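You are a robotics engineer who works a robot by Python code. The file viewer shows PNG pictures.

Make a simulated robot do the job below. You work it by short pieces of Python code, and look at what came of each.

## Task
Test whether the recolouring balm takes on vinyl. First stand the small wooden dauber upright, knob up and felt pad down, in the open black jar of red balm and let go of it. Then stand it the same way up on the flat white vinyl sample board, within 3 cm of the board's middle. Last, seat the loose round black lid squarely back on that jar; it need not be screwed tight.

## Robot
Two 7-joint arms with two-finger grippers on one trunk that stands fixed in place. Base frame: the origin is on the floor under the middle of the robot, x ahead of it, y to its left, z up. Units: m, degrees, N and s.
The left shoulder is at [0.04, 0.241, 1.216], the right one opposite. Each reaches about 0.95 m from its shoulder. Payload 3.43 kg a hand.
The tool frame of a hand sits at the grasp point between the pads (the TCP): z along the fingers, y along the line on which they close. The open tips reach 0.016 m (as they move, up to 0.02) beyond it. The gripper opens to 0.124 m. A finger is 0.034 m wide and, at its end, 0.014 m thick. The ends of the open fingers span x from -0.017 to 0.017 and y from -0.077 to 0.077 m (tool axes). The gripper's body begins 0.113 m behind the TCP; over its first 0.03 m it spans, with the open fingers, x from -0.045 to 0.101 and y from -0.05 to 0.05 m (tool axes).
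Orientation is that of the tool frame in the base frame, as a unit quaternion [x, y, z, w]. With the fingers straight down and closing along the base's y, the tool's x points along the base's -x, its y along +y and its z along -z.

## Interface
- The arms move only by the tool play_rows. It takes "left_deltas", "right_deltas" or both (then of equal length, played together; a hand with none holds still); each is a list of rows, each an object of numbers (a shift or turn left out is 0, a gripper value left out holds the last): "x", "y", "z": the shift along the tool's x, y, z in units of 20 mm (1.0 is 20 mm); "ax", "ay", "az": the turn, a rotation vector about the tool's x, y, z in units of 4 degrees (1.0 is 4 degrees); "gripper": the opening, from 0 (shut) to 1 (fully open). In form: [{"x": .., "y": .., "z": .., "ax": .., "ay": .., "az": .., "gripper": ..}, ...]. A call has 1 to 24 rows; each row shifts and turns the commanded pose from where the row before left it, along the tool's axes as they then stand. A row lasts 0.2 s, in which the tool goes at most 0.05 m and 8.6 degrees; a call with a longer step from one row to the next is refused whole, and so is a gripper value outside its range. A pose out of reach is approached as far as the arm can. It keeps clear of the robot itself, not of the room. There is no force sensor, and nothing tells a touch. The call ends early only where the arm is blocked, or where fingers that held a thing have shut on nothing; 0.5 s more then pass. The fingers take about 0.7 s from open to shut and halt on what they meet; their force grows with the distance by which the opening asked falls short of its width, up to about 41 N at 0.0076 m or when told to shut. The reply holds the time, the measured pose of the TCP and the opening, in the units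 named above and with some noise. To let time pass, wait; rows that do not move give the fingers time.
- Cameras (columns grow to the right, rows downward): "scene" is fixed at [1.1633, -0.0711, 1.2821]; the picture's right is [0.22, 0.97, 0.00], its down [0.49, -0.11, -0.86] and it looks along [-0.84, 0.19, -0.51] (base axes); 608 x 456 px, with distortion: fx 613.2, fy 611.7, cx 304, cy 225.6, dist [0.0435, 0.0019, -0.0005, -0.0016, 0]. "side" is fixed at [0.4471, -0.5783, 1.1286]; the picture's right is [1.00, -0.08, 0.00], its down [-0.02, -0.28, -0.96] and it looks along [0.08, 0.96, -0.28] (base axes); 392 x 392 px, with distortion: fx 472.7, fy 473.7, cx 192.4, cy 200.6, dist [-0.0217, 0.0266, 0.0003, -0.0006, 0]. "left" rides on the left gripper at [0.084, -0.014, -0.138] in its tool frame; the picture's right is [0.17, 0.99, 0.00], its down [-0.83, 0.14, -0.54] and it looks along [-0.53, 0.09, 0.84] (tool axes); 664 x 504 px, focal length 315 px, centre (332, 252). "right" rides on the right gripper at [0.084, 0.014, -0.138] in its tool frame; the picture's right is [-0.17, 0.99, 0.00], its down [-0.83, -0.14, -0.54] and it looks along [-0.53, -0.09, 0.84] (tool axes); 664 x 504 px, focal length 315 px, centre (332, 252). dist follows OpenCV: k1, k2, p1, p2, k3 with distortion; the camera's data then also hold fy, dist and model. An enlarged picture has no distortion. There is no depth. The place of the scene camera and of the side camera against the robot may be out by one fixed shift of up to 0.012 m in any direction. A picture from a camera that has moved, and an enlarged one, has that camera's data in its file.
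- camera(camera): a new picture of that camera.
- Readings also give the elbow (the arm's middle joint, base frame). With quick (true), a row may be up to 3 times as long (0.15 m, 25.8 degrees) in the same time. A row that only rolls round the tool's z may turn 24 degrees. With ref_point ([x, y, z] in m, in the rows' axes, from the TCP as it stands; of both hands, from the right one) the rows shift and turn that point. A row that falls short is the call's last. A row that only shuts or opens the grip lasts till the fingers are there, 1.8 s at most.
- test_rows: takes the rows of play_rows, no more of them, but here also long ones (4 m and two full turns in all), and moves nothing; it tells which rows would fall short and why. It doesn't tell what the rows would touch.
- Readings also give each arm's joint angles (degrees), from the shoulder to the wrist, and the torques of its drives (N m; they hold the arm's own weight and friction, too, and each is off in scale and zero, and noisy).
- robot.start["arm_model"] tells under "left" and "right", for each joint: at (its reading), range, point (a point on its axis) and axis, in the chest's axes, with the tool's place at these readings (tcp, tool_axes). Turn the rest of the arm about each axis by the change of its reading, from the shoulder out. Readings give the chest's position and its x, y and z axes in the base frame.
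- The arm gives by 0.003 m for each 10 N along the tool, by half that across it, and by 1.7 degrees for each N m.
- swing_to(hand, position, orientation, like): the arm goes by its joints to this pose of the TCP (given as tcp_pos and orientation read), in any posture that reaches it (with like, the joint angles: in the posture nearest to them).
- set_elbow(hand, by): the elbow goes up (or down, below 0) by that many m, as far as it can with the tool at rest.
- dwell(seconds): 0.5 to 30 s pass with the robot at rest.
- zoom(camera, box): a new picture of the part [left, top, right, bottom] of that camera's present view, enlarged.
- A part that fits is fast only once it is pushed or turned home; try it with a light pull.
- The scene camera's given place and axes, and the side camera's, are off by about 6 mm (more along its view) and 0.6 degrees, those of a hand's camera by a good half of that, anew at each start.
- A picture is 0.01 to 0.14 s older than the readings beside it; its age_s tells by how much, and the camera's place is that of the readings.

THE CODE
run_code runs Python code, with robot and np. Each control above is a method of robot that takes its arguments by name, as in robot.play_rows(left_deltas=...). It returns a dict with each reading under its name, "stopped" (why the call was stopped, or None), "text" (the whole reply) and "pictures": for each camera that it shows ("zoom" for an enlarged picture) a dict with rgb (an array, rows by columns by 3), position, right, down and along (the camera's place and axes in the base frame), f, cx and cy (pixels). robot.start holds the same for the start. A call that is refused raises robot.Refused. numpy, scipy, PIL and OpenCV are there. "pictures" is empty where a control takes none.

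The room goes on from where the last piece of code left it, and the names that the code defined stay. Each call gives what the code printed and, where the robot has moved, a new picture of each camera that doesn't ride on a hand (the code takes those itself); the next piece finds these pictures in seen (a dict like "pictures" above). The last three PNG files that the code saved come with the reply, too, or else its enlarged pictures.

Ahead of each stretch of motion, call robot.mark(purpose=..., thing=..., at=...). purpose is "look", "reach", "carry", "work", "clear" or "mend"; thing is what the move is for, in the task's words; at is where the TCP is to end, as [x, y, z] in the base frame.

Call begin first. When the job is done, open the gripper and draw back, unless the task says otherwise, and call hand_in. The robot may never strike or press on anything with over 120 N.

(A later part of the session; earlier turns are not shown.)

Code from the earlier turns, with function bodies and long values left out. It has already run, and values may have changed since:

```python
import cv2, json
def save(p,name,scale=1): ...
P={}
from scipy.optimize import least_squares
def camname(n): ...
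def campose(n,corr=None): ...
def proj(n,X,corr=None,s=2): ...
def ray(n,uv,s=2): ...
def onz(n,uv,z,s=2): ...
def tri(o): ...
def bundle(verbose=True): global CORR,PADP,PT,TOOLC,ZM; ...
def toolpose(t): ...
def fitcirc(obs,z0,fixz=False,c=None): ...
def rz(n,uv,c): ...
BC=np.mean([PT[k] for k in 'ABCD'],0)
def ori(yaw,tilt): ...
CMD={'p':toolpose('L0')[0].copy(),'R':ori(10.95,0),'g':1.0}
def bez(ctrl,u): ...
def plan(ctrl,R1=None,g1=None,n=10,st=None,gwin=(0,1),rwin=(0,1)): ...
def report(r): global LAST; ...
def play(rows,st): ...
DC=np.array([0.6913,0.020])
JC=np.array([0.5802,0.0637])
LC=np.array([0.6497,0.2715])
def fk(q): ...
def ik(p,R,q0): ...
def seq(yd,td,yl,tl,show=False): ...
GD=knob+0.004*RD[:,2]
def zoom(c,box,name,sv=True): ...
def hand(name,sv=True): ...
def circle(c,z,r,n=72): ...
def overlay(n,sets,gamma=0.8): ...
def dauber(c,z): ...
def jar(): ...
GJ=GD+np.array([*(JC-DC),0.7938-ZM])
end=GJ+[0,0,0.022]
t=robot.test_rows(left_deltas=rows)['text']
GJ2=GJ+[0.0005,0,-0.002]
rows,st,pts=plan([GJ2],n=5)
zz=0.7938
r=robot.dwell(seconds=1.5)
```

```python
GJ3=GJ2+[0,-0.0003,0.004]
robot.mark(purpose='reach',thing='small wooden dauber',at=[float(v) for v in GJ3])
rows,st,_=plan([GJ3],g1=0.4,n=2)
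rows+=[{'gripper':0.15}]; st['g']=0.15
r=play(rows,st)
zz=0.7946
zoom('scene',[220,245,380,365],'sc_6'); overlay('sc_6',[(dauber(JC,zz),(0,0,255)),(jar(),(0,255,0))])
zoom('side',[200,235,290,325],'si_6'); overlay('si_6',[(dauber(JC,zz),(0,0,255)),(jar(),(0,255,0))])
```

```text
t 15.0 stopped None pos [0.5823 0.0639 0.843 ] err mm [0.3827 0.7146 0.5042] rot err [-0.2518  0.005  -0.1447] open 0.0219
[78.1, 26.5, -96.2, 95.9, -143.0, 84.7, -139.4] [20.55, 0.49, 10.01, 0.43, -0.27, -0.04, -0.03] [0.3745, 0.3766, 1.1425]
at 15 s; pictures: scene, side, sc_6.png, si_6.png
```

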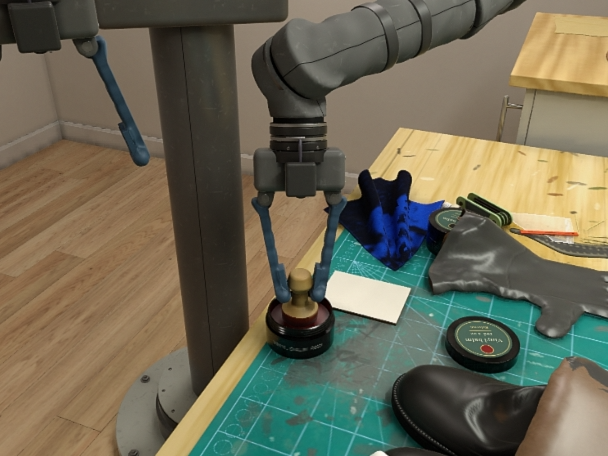

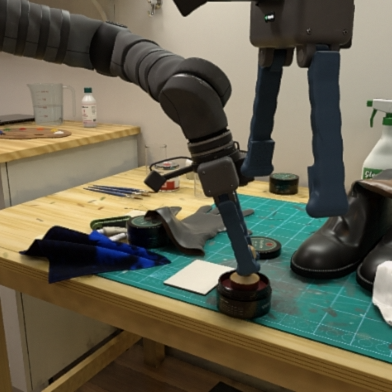

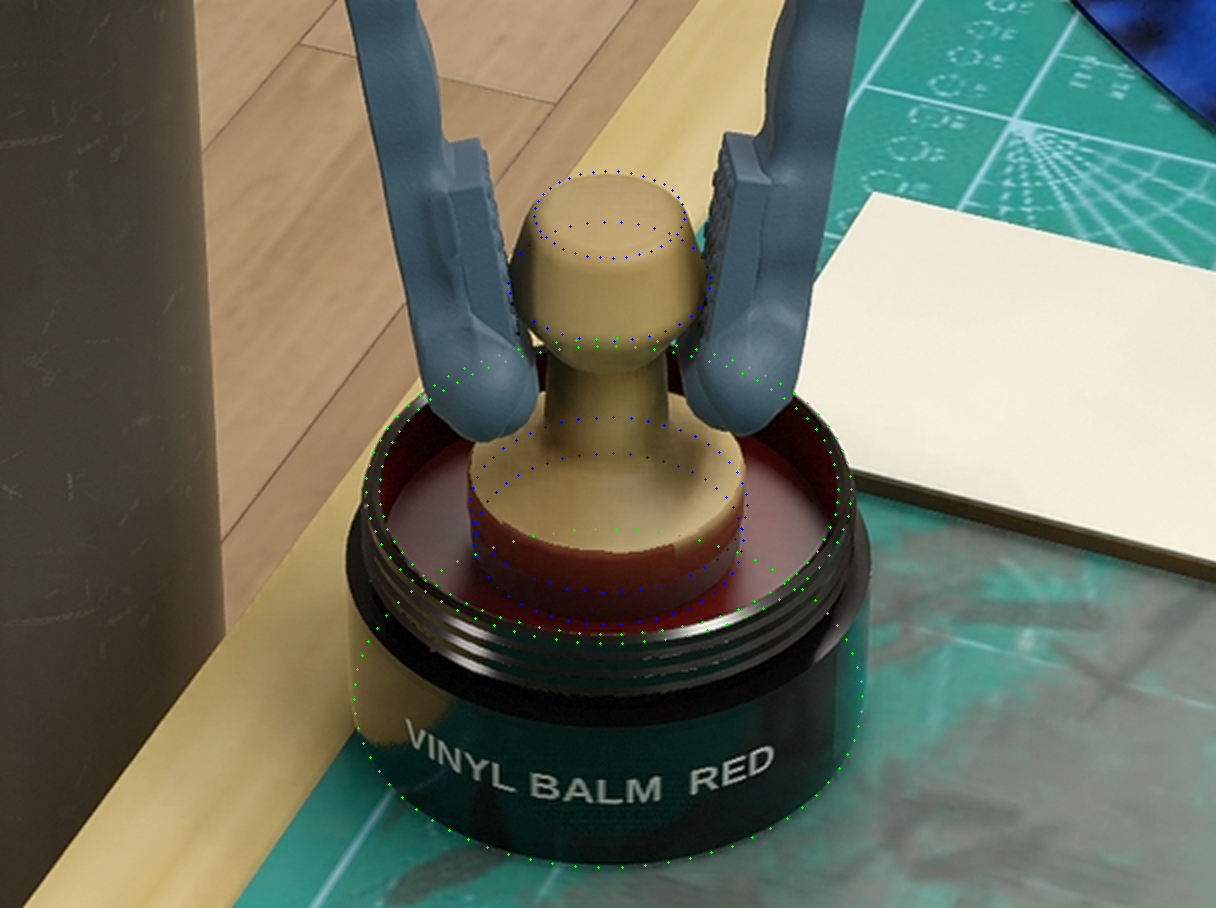

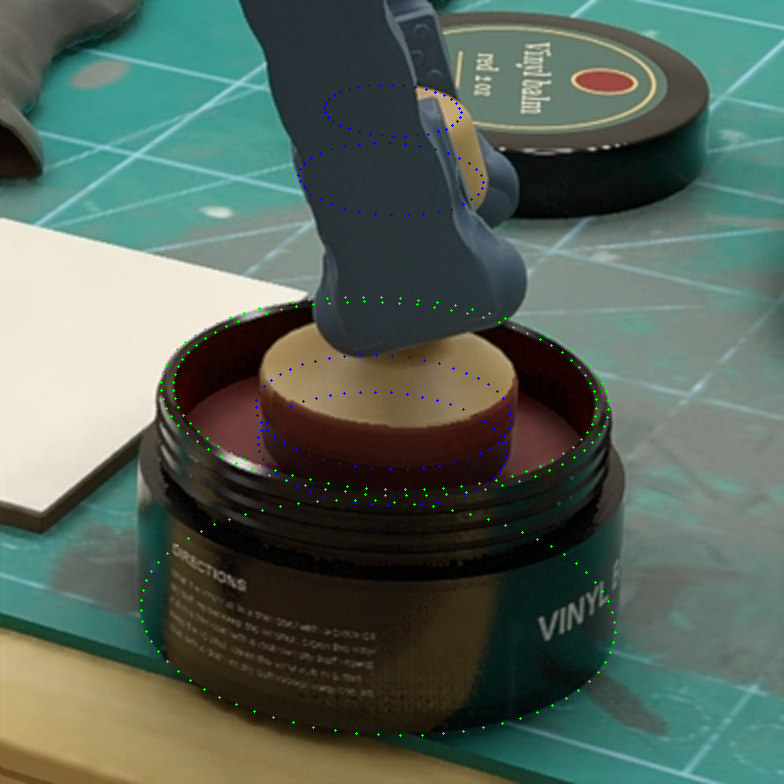

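```python
GB=GJ3+np.array([*(BC[:2]-JC),0.7674-0.7944])
rows,st,pts=plan([GJ3+[0,0,0.06],GB+[0,0,0.10],GB+[0,0,0.045],GB],n=14)
for p in pts: print(np.linalg.norm((p-GJ3)[:2]).round(3),(p[2]-GJ3[2]+0.7944-0.8053).round(3))
t=robot.test_rows(left_deltas=rows)['text']; assert 'every row' in t
robot.mark(purpose='carry',thing='small wooden dauber, onto the white vinyl sample board',at=[float(v) for v in GB])
r=play(rows,st)
zz=0.7674
zoom('scene',[305,225,435,335],'sc_7'); overlay('sc_7',[(dauber(BC,zz),(0,0,255)),(jar(),(0,255,0))])
zoom('side',[155,212,245,302],'si_7'); overlay('si_7',[(dauber(BC,zz),(0,0,255)),(jar(),(0,255,0))])
def lid(c,ztop): return np.vstack([circle(c,ztop,0.0423),circle(c,ztop+0.0002,0.0305),circle(c,ztop-0.016,0.0423)])
hand('l_7',False); overlay('l_7',[(dauber(BC,zz),(0,0,255)),(jar(),(0,255,0)),(lid(LC,0.7787),(255,0,0))])
```

```text
0.0 -0.008
0.001 -0.001
0.005 0.009
0.015 0.021
0.03 0.031
0.05 0.036
0.071 0.036
0.091 0.029
0.105 0.015
0.112 -0.002
0.115 -0.017
0.115 -0.028
0.115 -0.035
0.115 -0.038
t 18.2 stopped None pos [0.5268 0.1647 0.8169] err mm [1.1577 0.9161 1.4042] rot err [-0.2518  0.005  -0.1447] open 0.0219
[74.9, 43.5, -98.6, 111.0, -147.1, 80.5, -137.6] [16.97, 1.73, 9.36, 0.64, -0.43, -0.18, 0.02] [0.3175, 0.4722, 1.1363]
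at 18 s; pictures: scene, side, sc_7.png, si_7.png, l_7.png
```

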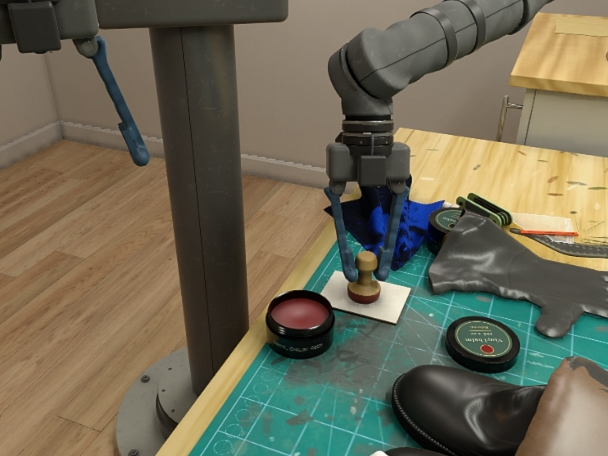

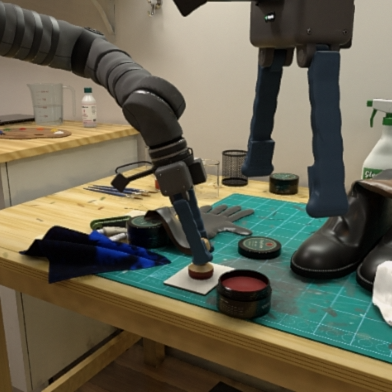

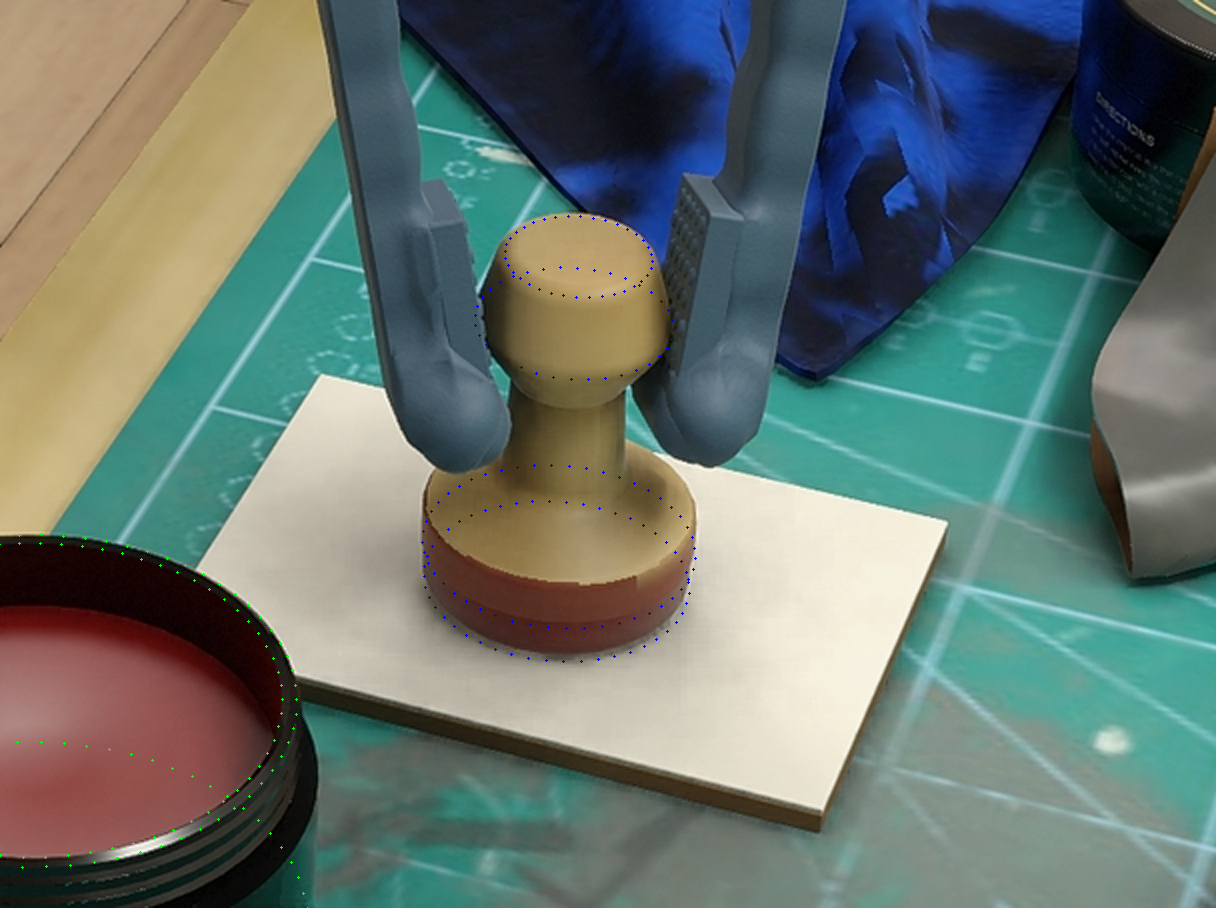

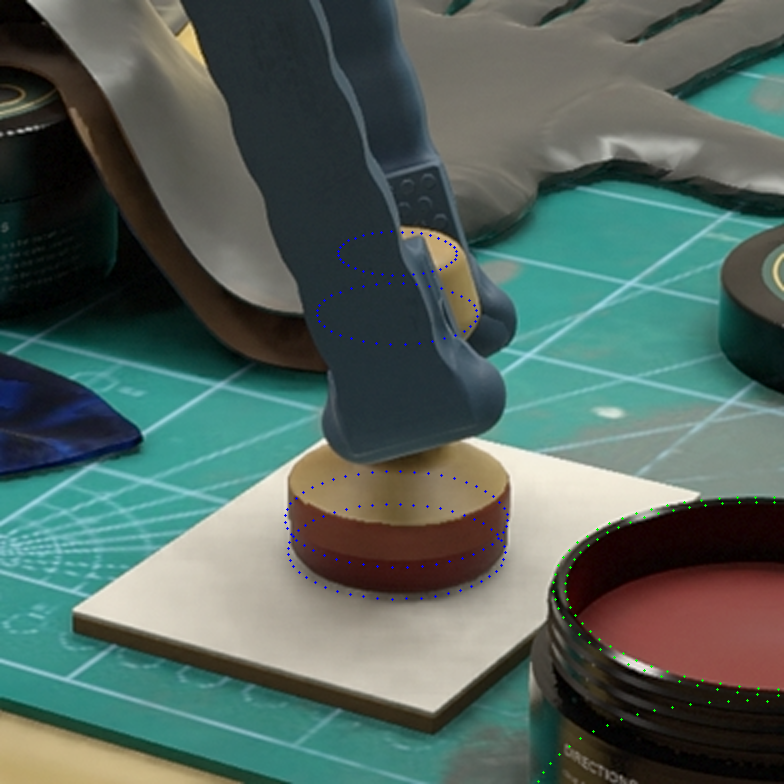

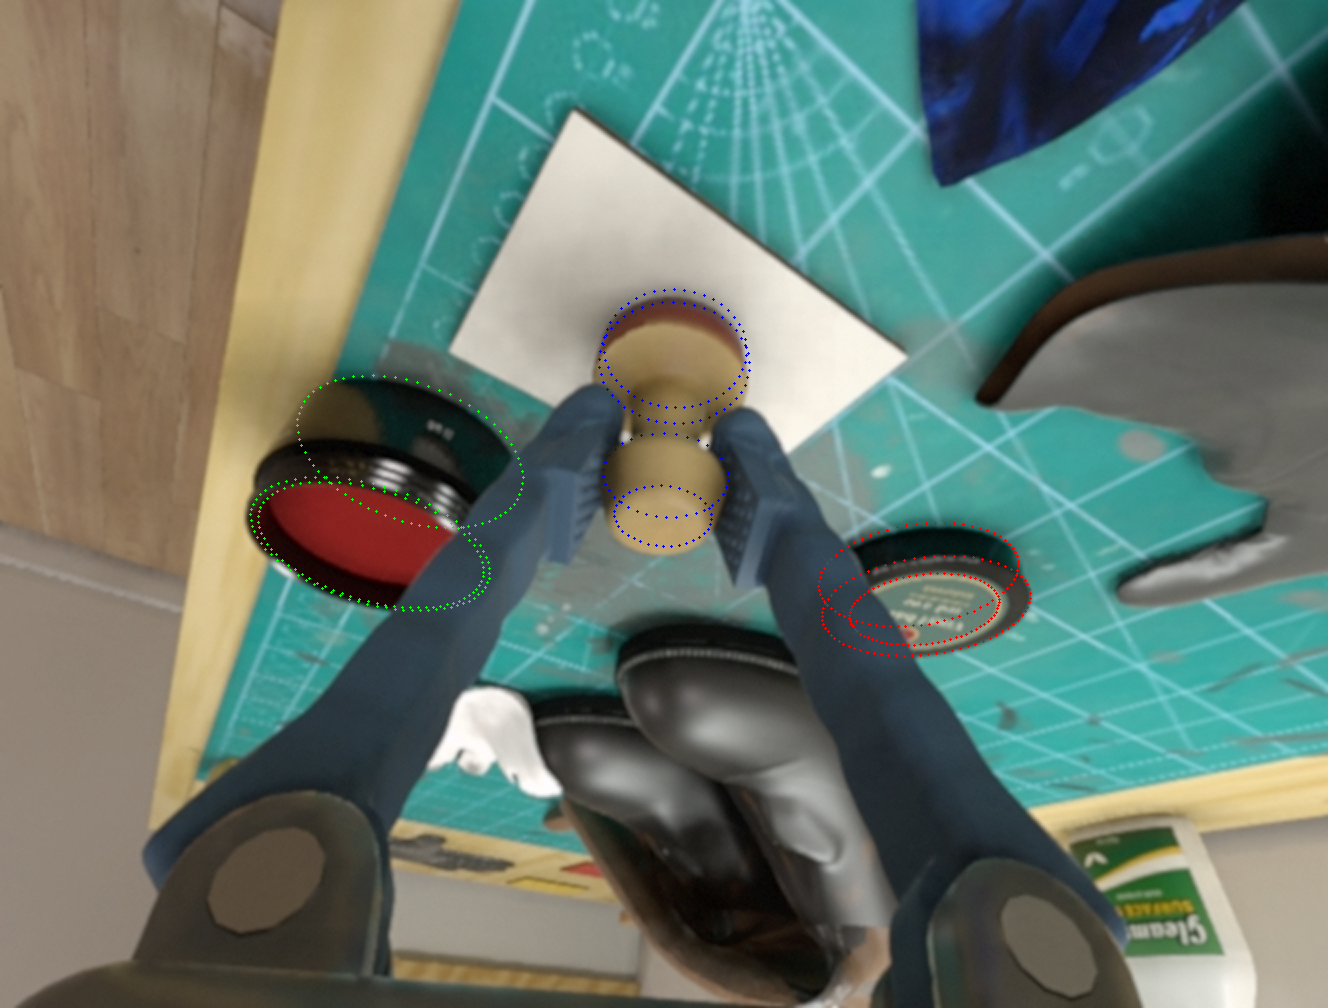

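```python
RL=ori(10,0); GL=np.array([*LC,0.7832]); PL=GL+[0,0,0.028]
st0=dict(CMD,g=0.55)
rows,st,pts=plan([GB+[-0.012,0,0.115],PL+[0,0,0.12],PL],RL,0.85,n=15,st=st0,gwin=(0.3,0.8),rwin=(0.15,0.85))
print(pts)
t=robot.test_rows(left_deltas=rows)['text']; print(t); assert 'every row' in t
robot.mark(purpose='clear',thing='small wooden dauber, standing on the sample board',at=[float(v) for v in GB])
r=play([{'gripper':0.55}],{'g':0.55})
assert r['left_opening']>0.06
robot.mark(purpose='reach',thing='loose round black lid',at=[float(v) for v in GL])
r=play(rows,st)
ax=lambda: np.array([CMD['p']+k*CMD['R'][:,1] for k in np.linspace(-0.062*CMD['g'],0.062*CMD['g'],31)])
zoom('scene',[320,230,560,400],'sc_8'); overlay('sc_8',[(dauber(BC,zz),(0,0,255)),(lid(LC,0.7787),(255,0,0)),(ax(),(255,255,0))])
zoom('side',[170,180,300,310],'si_8'); overlay('si_8',[(dauber(BC,zz),(0,0,255)),(lid(LC,0.7787),(255,0,0)),(ax(),(255,255,0))])
hand('l_8',False); overlay('l_8',[(dauber(BC,zz),(0,0,255)),(jar(),(0,255,0)),(lid(LC,0.7787),(255,0,0))])
```

```text
[[0.5254 0.1638 0.8185]
 [0.5249 0.1642 0.8272]
 [0.5255 0.1658 0.8413]
 [0.5292 0.1703 0.8594]
 [0.5385 0.1793 0.8783]
 [0.5543 0.1933 0.8933]
 [0.5746 0.2105 0.9009]
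 [0.5964 0.2286 0.8997]
 [0.6166 0.2449 0.89  ]
 [0.6323 0.2576 0.8739]
 [0.6424 0.2657 0.8548]
 [0.6474 0.2697 0.837 ]
 [0.6492 0.2711 0.8229]
 [0.6497 0.2715 0.8142]
 [0.6497 0.2715 0.8112]]
every row is in reach
t 19.1 stopped None pos [0.5268 0.1645 0.8167] err mm [1.1577 0.7161 1.2042] rot err [-0.2518  0.005  -0.1447] open 0.0679
[74.9, 43.5, -98.6, 111.0, -147.1, 80.5, -137.5] [17.49, 1.95, 9.15, 1.41, -0.31, -0.11, 0.04] [0.3175, 0.4722, 1.1363]
t 22.5 stopped None pos [0.6496 0.2722 0.8118] err mm [-0.1  0.7  0.6] rot err [-0.1042 -0.1242  0.0983] open 0.1052
[77.7, 32.5, -94.7, 62.5, -120.4, 89.4, -165.4] [22.36, 1.9, 8.68, -0.42, -0.11, -0.04, 0.04] [0.3574, 0.4115, 1.1443]
at 23 s; pictures: scene, side, sc_8.png, si_8.png, l_8.png
```

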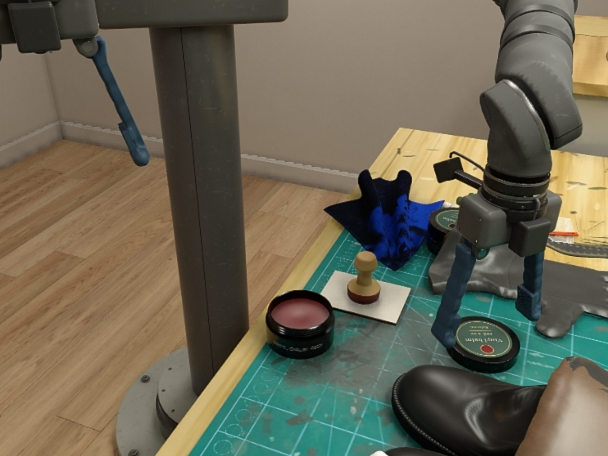

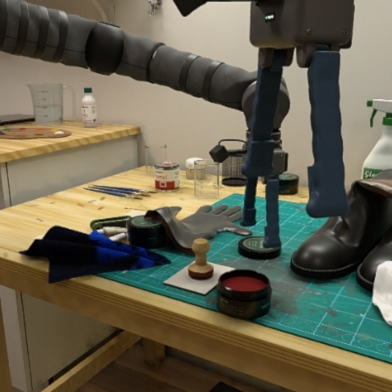

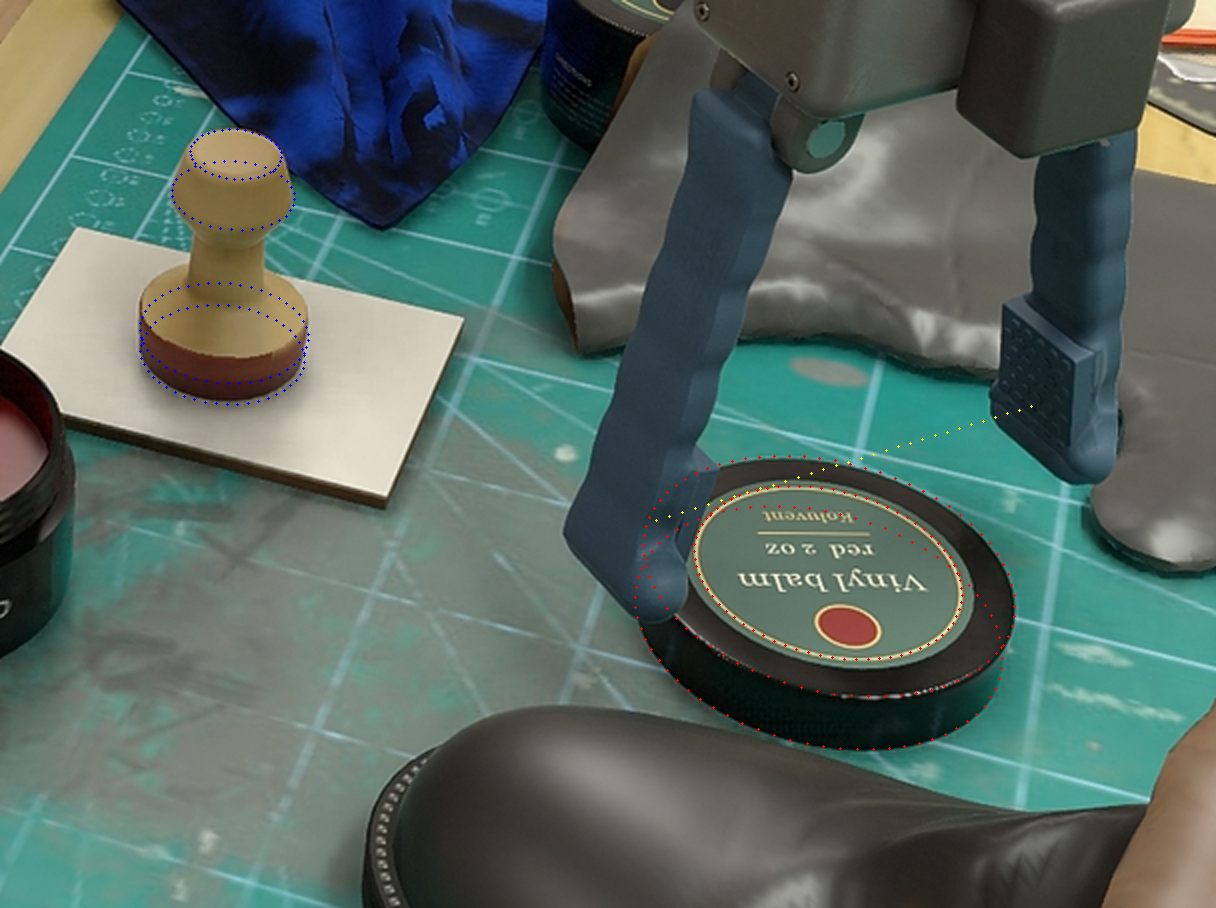

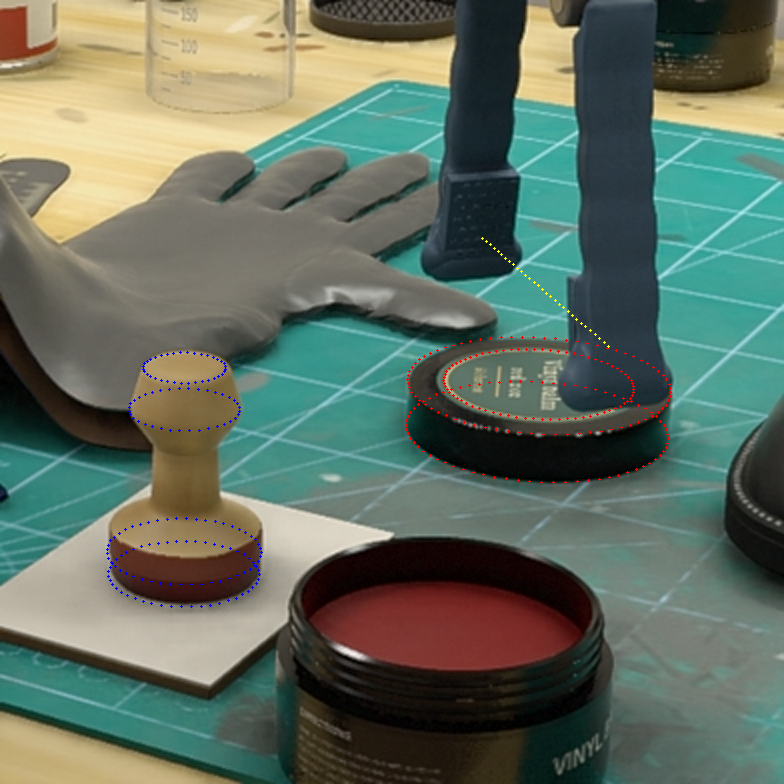

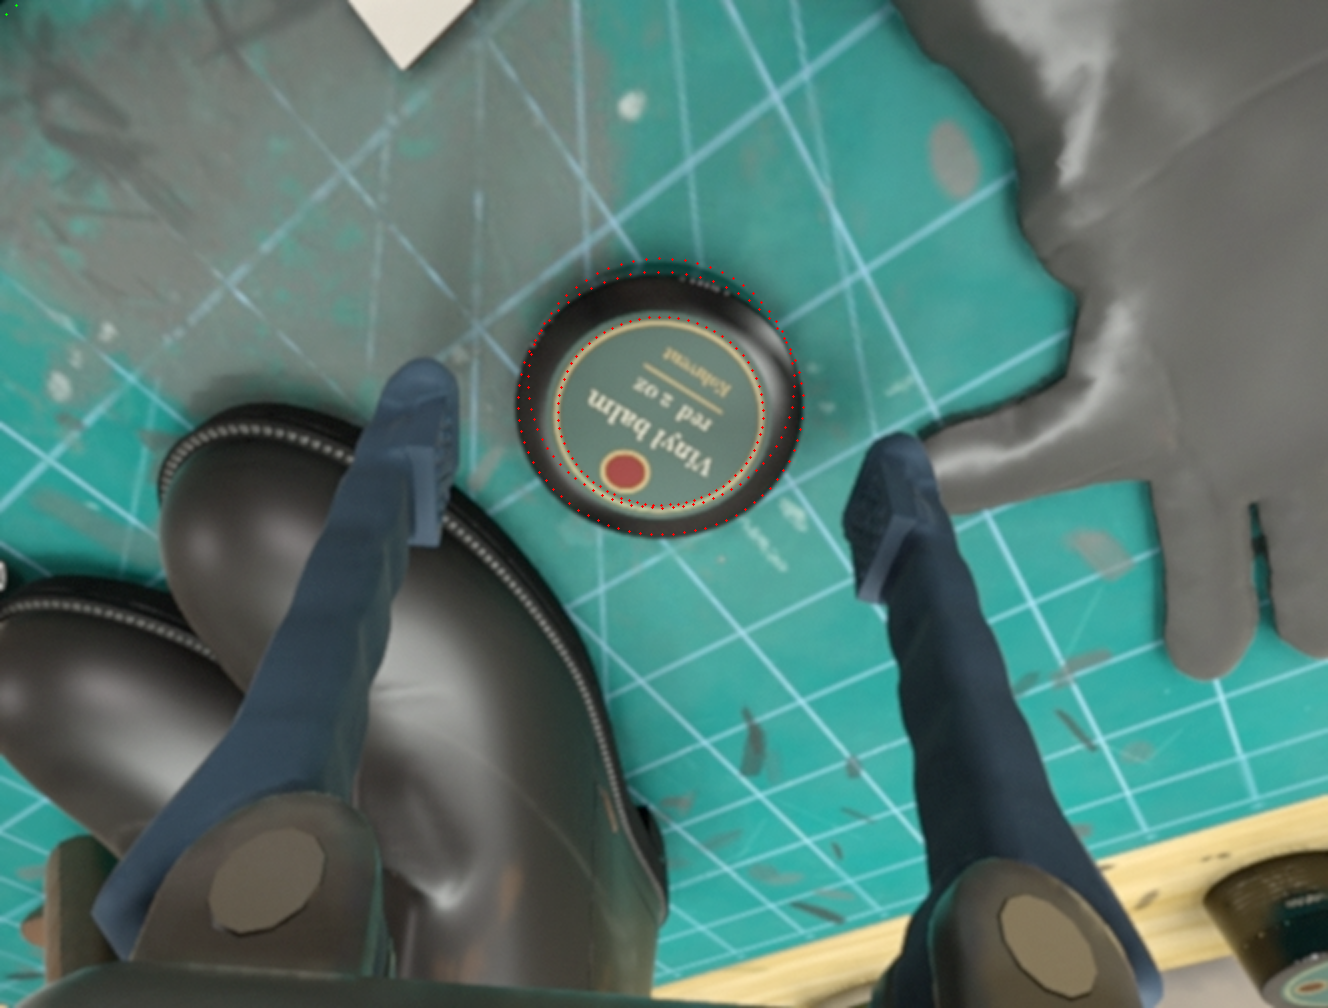

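```python
zt=[]
for uv,y in [((615,409),-0.060),((470,280),0.060)]:
    o,d=ray('si_8',uv); oo=RL.T@(o-CMD['p']); dd=RL.T@d; s=(y-oo[1])/dd[1]; X=o+s*d
    zt.append(X[2]+0.0075/np.sqrt(1-d[2]**2)-0.0075); print(oo+s*dd,zt[-1])
dz=np.mean(zt)-0.0012-(ZM+0.002); print('down',dz)
assert 0.026<dz<0.032
GL=PL+[0.0003,-0.0003,-dz]
rows,st,_=plan([GL],g1=0.8,n=5)
rows+=[{'gripper':0.625}]; st['g']=0.625
r=play(rows,st)
zoom('scene',[415,280,555,390],'sc_9'); overlay('sc_9',[(lid(LC,0.7787),(255,0,0))])
zoom('side',[222,205,298,281],'si_9'); overlay('si_9',[(lid(LC,0.7787),(255,0,0))])
zoom('left',[210,140,450,330],'l_9'); overlay('l_9',[(lid(LC,0.7787),(255,0,0))])
```

```text
[ 0.0003 -0.06    0.0174] 0.7943528292292676
[0.0012 0.06   0.0174] 0.7942392119045923
down 0.028408727671867084
t 25.2 stopped None pos [0.65   0.2714 0.7848] err mm [0.     0.2    2.0087] rot err [-0.1042 -0.1242 -0.0158] open 0.0845
[75.1, 30.9, -94.6, 59.3, -120.0, 86.6, -165.8] [22.94, 2.61, 8.13, -0.37, 0.05, 0.13, -0.02] [0.3595, 0.4057, 1.1269]
at 25 s; pictures: scene, side, sc_9.png, si_9.png, l_9.png
```

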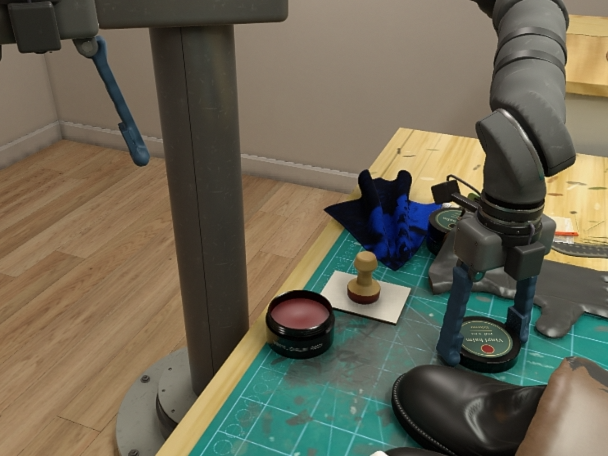

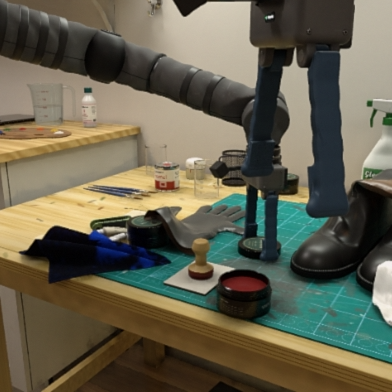

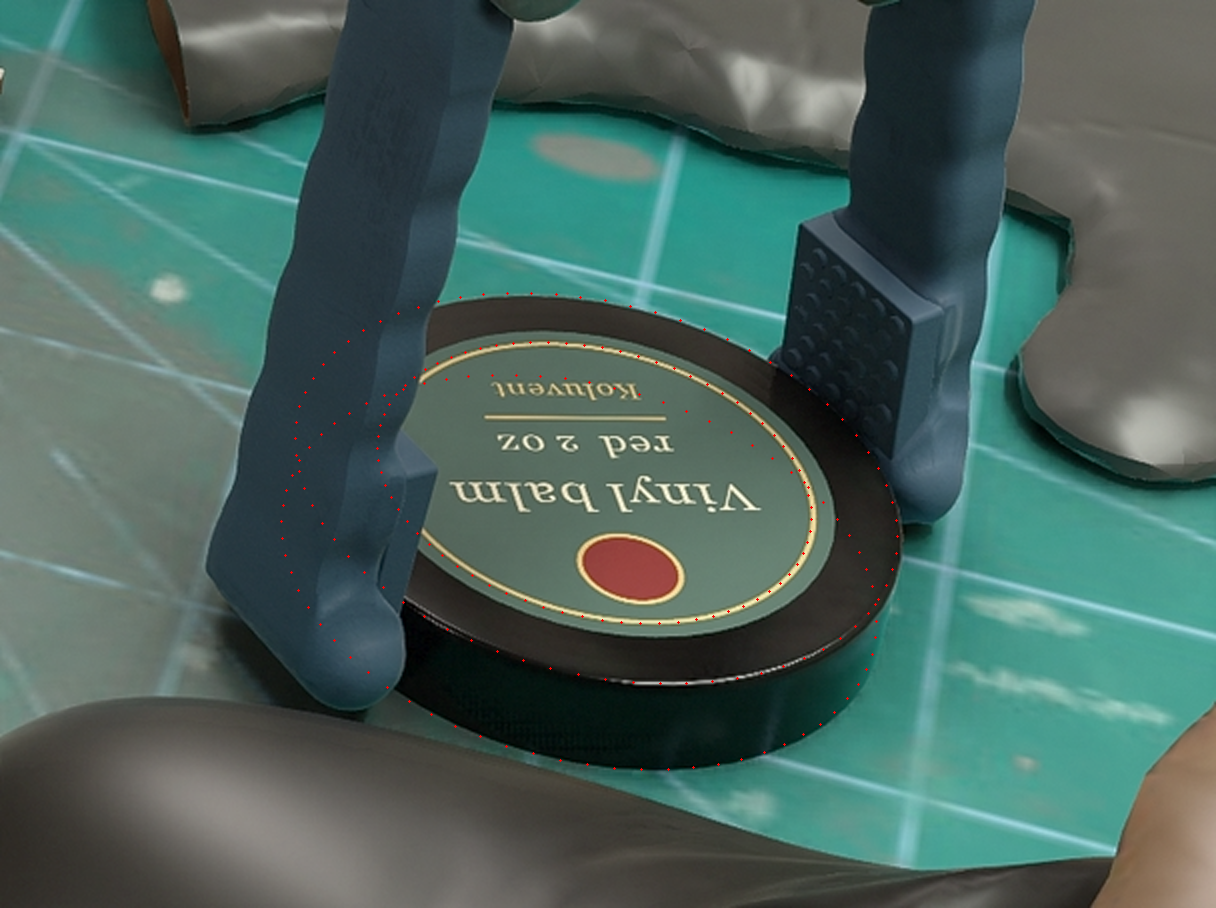

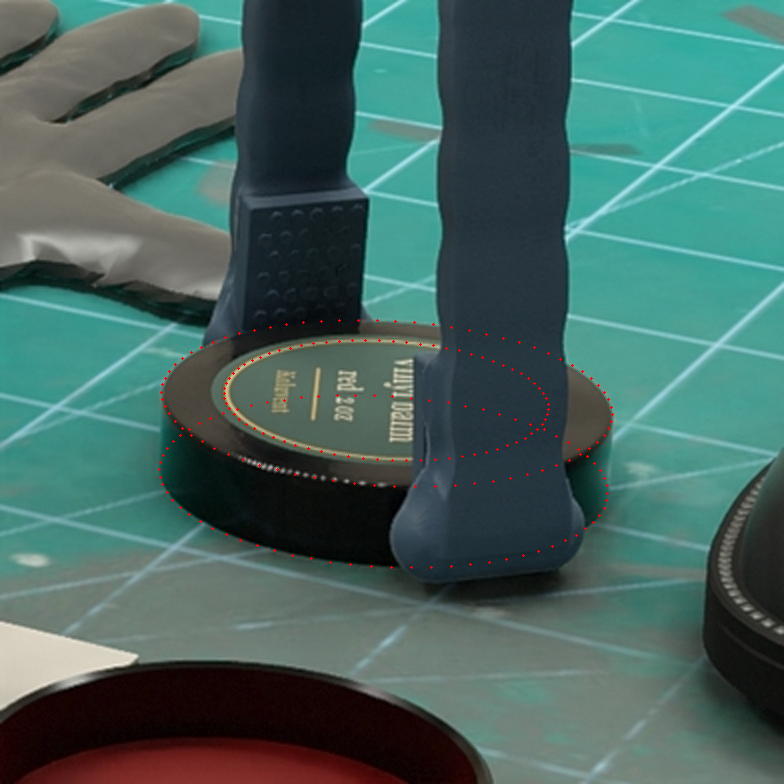

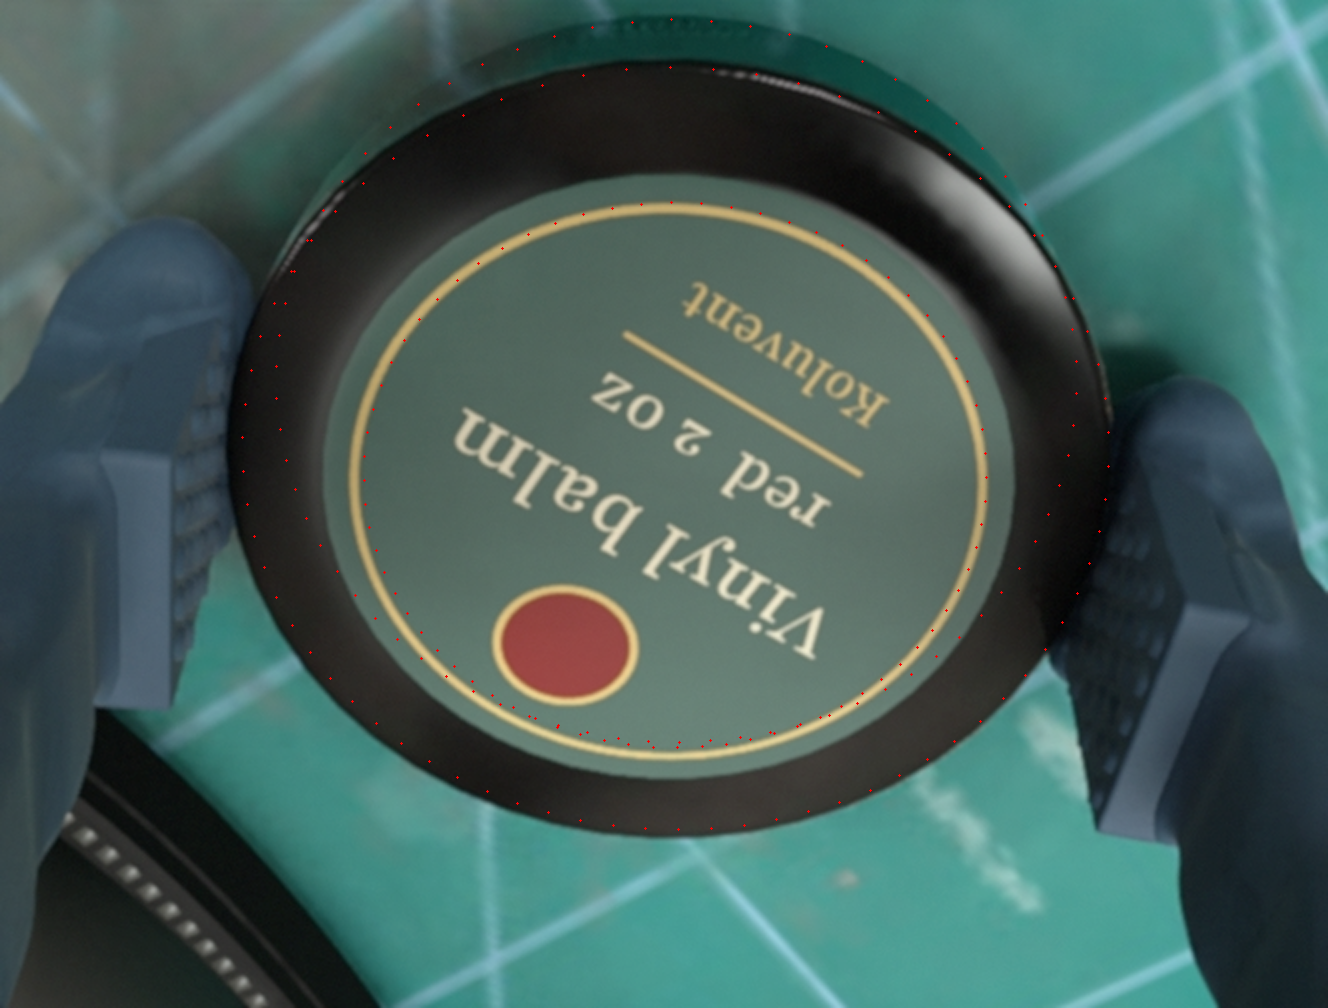

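```python
zoom('scene',[249,286,351,362],'sc_j2',False); zoom('side',[211,260,277,326],'si_j2',False)
for a,b in [('sc_j','sc_j2'),('si_j','si_j2')]:
    A=cv2.cvtColor(P[a]['rgb'],cv2.COLOR_RGB2GRAY);B=cv2.cvtColor(P[b]['rgb'],cv2.COLOR_RGB2GRAY)
    x0,y0,x1,y1=(140,315,440,400) if a=='sc_j' else (290,215,365,300)
    m=cv2.matchTemplate(B,A[y0:y1,x0:x1],cv2.TM_CCOEFF_NORMED); _,v,_,loc=cv2.minMaxLoc(m); print('jar shift px',loc[0]-x0,loc[1]-y0,v)
HJ=GL+np.array([*(JC-LC),0.8053-ZM+0.001+0.008])
rows,st,pts=plan([GL+[0,0,0.12],HJ+[0,0,0.065],HJ],n=16)
for p in pts: print(p,np.linalg.norm((p-HJ)[:2]).round(3),(p[2]-GL[2]-0.001+ZM-0.8053).round(3))
t=robot.test_rows(left_deltas=rows)['text']; assert 'every row' in t
robot.mark(purpose='carry',thing='loose round black lid, onto the jar of red balm',at=[float(v) for v in HJ-[0,0,0.021]])
r=play(rows,st)
zl=0.8053+0.008+0.016
zoom('scene',[235,262,365,362],'sc_10'); overlay('sc_10',[(lid(JC,zl),(255,0,0)),(circle(JC,ZM,0.0415),(0,255,0))])
zoom('side',[204,243,284,323],'si_10'); overlay('si_10',[(lid(JC,zl),(255,0,0)),(circle(JC,ZM,0.0415),(0,255,0))])
zoom('left',[210,110,450,310],'l_10'); overlay('l_10',[(lid(JC,zl),(255,0,0)),(jar(),(0,255,0))])
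```

```text
jar shift px 0 0 0.9956040978431702
jar shift px 0 0 0.9894320964813232
[0.65   0.2712 0.7856] 0.219 -0.041
[0.6498 0.2706 0.7938] 0.218 -0.033
[0.649  0.2681 0.8069] 0.216 -0.02
[0.6468 0.2616 0.8235] 0.209 -0.003
[0.6426 0.2491 0.841 ] 0.196 0.015
[0.6364 0.2306 0.8565] 0.176 0.03
[0.6287 0.2074 0.8682] 0.152 0.042
[0.62   0.1816 0.8757] 0.125 0.049
[0.6112 0.1551 0.879 ] 0.097 0.053
[0.6026 0.1293 0.8783] 0.07 0.052
[0.5947 0.106  0.874 ] 0.045 0.048
[0.5882 0.0865 0.8664] 0.024 0.04
[0.5836 0.0726 0.8561] 0.01 0.03
[0.5812 0.0654 0.8451] 0.002 0.019
[0.5805 0.0635 0.8372] 0.0 0.011
[0.5805 0.0634 0.8344] 0.0 0.008
t 29.0 stopped None pos [0.5812 0.0637 0.8359] err mm [0.7   0.3   1.496] rot err [ 0.02   -0.2283  0.0983] open 0.0845
[79.4, 18.9, -95.6, 77.7, -126.5, 94.5, -138.4] [22.16, 0.91, 9.69, -0.18, -0.07, 0.01, 0.0] [0.3887, 0.3292, 1.148]
at 29 s; pictures: scene, side, sc_10.png, si_10.png, l_10.png
```

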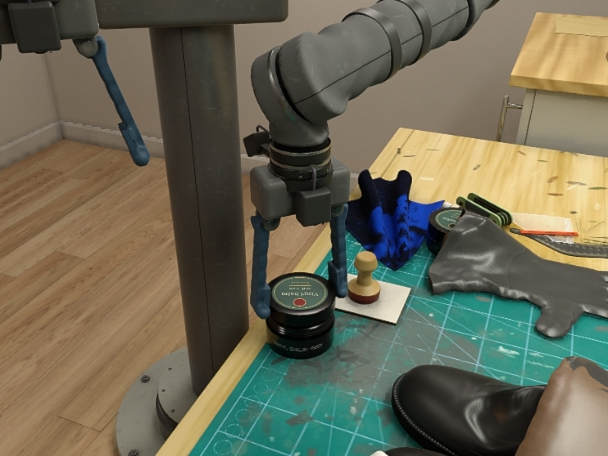

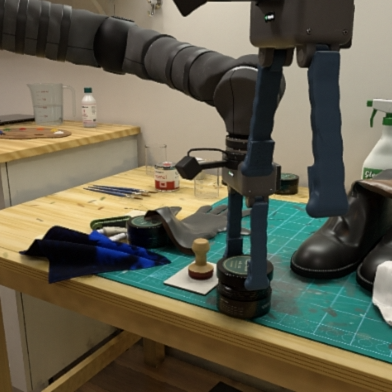

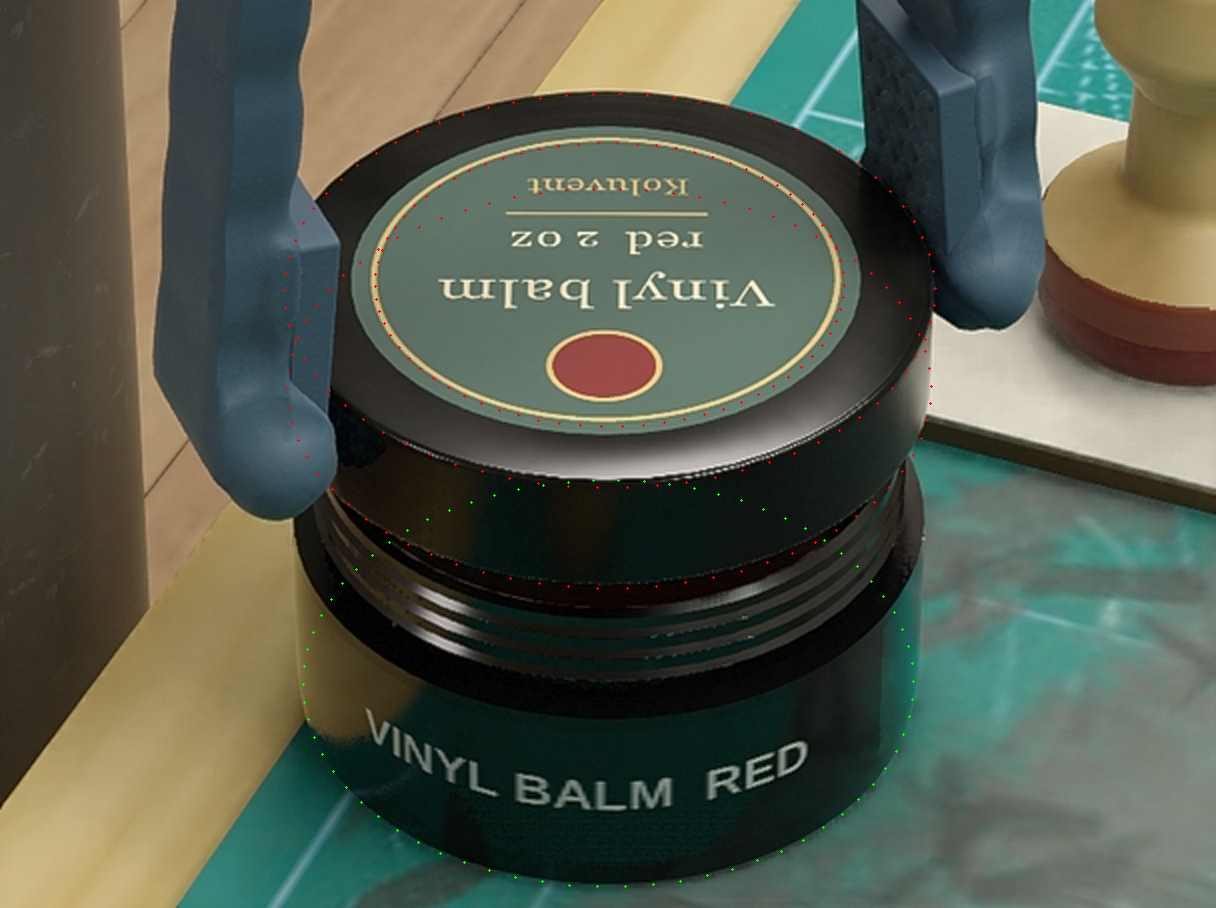

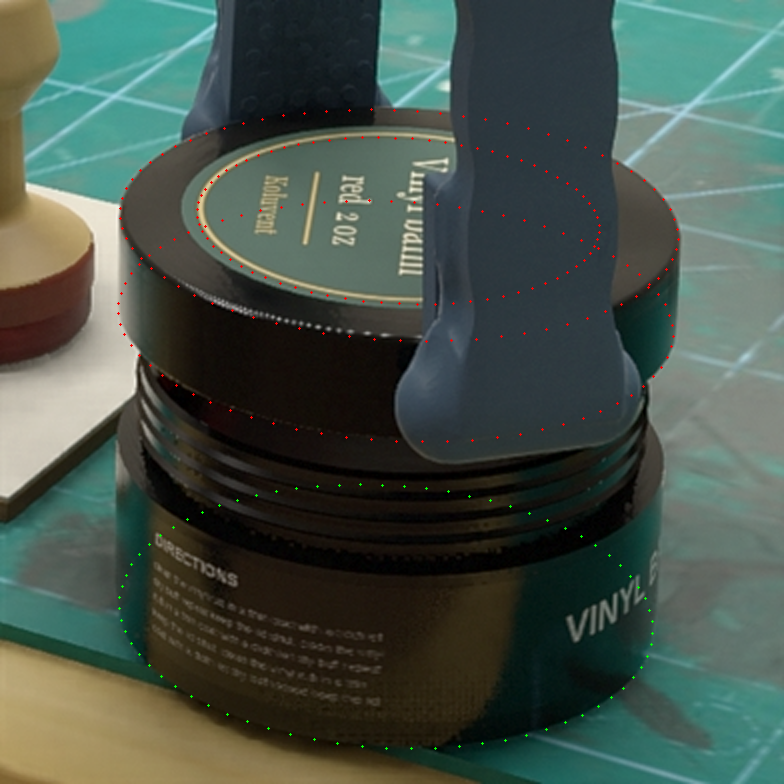

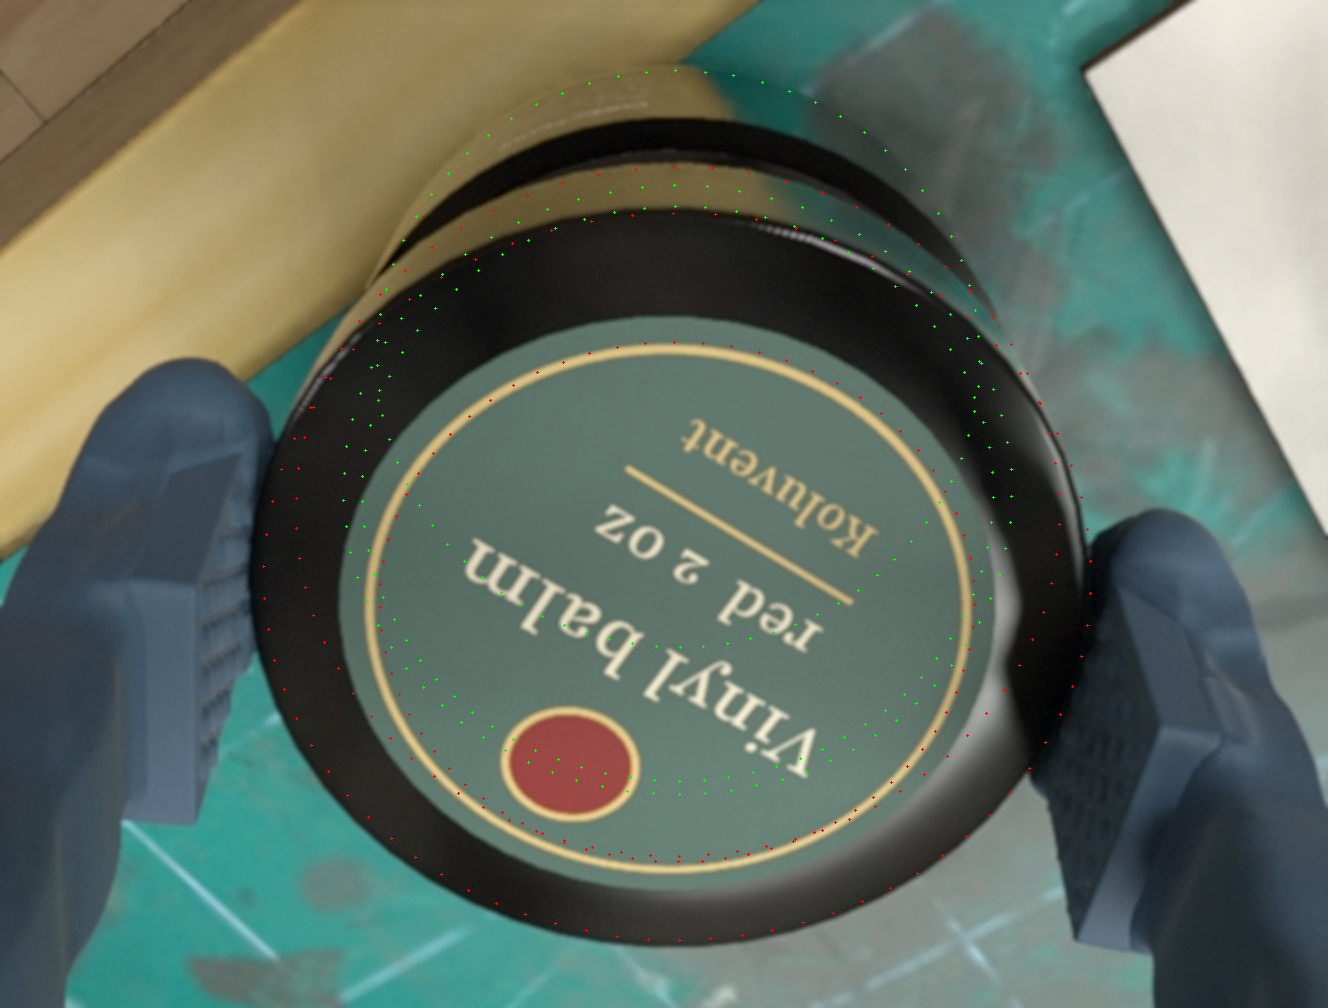

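```python
def ringfit(names,c0,z0):
    pts={}
    for n in names:
        im=P[n]['rgb'].astype(float); m=(im[...,0]>130)&(im[...,0]-im[...,2]>35)&(im[...,1]>115)
        v,u=np.nonzero(m); uv=np.stack([u+.5,v+.5],1)
        p=P[n]; t,R=campose(n); d=np.stack([(uv[:,0]-p['cx'])/p['f'],(uv[:,1]-p['cy'])/p['f'],np.ones(len(uv))],1)@R.T
        X=t+d*((z0-t[2])/d[:,2])[:,None]; rr=np.linalg.norm(X[:,:2]-c0,axis=1); k=(rr>0.0275)&(rr<0.035)
        pts[n]=(t,d[k])
    def f(x):
        c=x[:3]; nn=np.array([x[4],x[5],1.]); out=[]
        for t,d in pts.values():
            X=t+d*(((c-t)@nn)/(d@nn))[:,None]; out.append(np.linalg.norm(X-c,axis=1)-x[3])
        return np.concatenate(out)
    s=least_squares(f,[*c0,z0,0.031,0,0],loss='cauchy',f_scale=0.0005,x_scale=[.001]*4+[.03]*2)
    print('ring centre',s.x[:3],'r',s.x[3].round(4),'tilt deg',np.degrees(s.x[4:]),'n',[len(d) for t,d in pts.values()],'med',np.median(np.abs(s.fun)).round(5)); return s.x
ringfit(['sc_b','si_l'],LC,0.7789)
x=ringfit(['sc_10','si_10'],JC,zl)
for z in [0.789,0.791,0.793]: print('shoulder',z,np.linalg.norm(onz('sc_10',(610,718),z)[:2]-JC),np.linalg.norm(onz('si_10',(400,575),z)[:2]-JC))
rows,st,_=plan([HJ+[0,0.0003,-0.017]],n=6)
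r=play(rows,st)
zl=x[2]-0.017
zoom('scene',[235,268,365,368],'sc_11'); overlay('sc_11',[(lid(JC,zl),(255,0,0)),(circle(JC,ZM,0.0415),(0,255,0))])
zoom('side',[204,243,284,323],'si_11'); overlay('si_11',[(lid(JC,zl),(255,0,0)),(circle(JC,ZM,0.0415),(0,255,0))])
x=ringfit(['sc_11','si_11'],JC,zl)
```

```text
ring centre [0.6499 0.2715 0.7788] r 0.0301 tilt deg [ 0.0261 -0.0156] n [1368, 425] med 0.00023
ring centre [0.5802 0.0632 0.8304] r 0.0301 tilt deg [-0.0217 -0.1683] n [1424, 394] med 0.00021
shoulder 0.789 0.03880369582810427 0.0372089399965912
shoulder 0.791 0.04107726693633074 0.04088939945278015
shoulder 0.793 0.043350840964466876 0.04457083220171018
t 30.4 stopped None pos [0.5812 0.0649 0.8183] err mm [0.7   1.2   0.896] rot err [ 0.02   -0.2283  0.0983] open 0.0845
[78.0, 18.6, -96.0, 76.5, -126.9, 93.0, -138.3] [21.93, -0.36, 9.19, -0.54, -0.1, 0.04, 0.04] [0.3902, 0.3271, 1.139]
ring centre [0.5803 0.064  0.814 ] r 0.0301 tilt deg [-0.0264 -0.1886] n [1420, 430] med 0.00021
at 30 s; pictures: scene, side, sc_11.png, si_11.png
```

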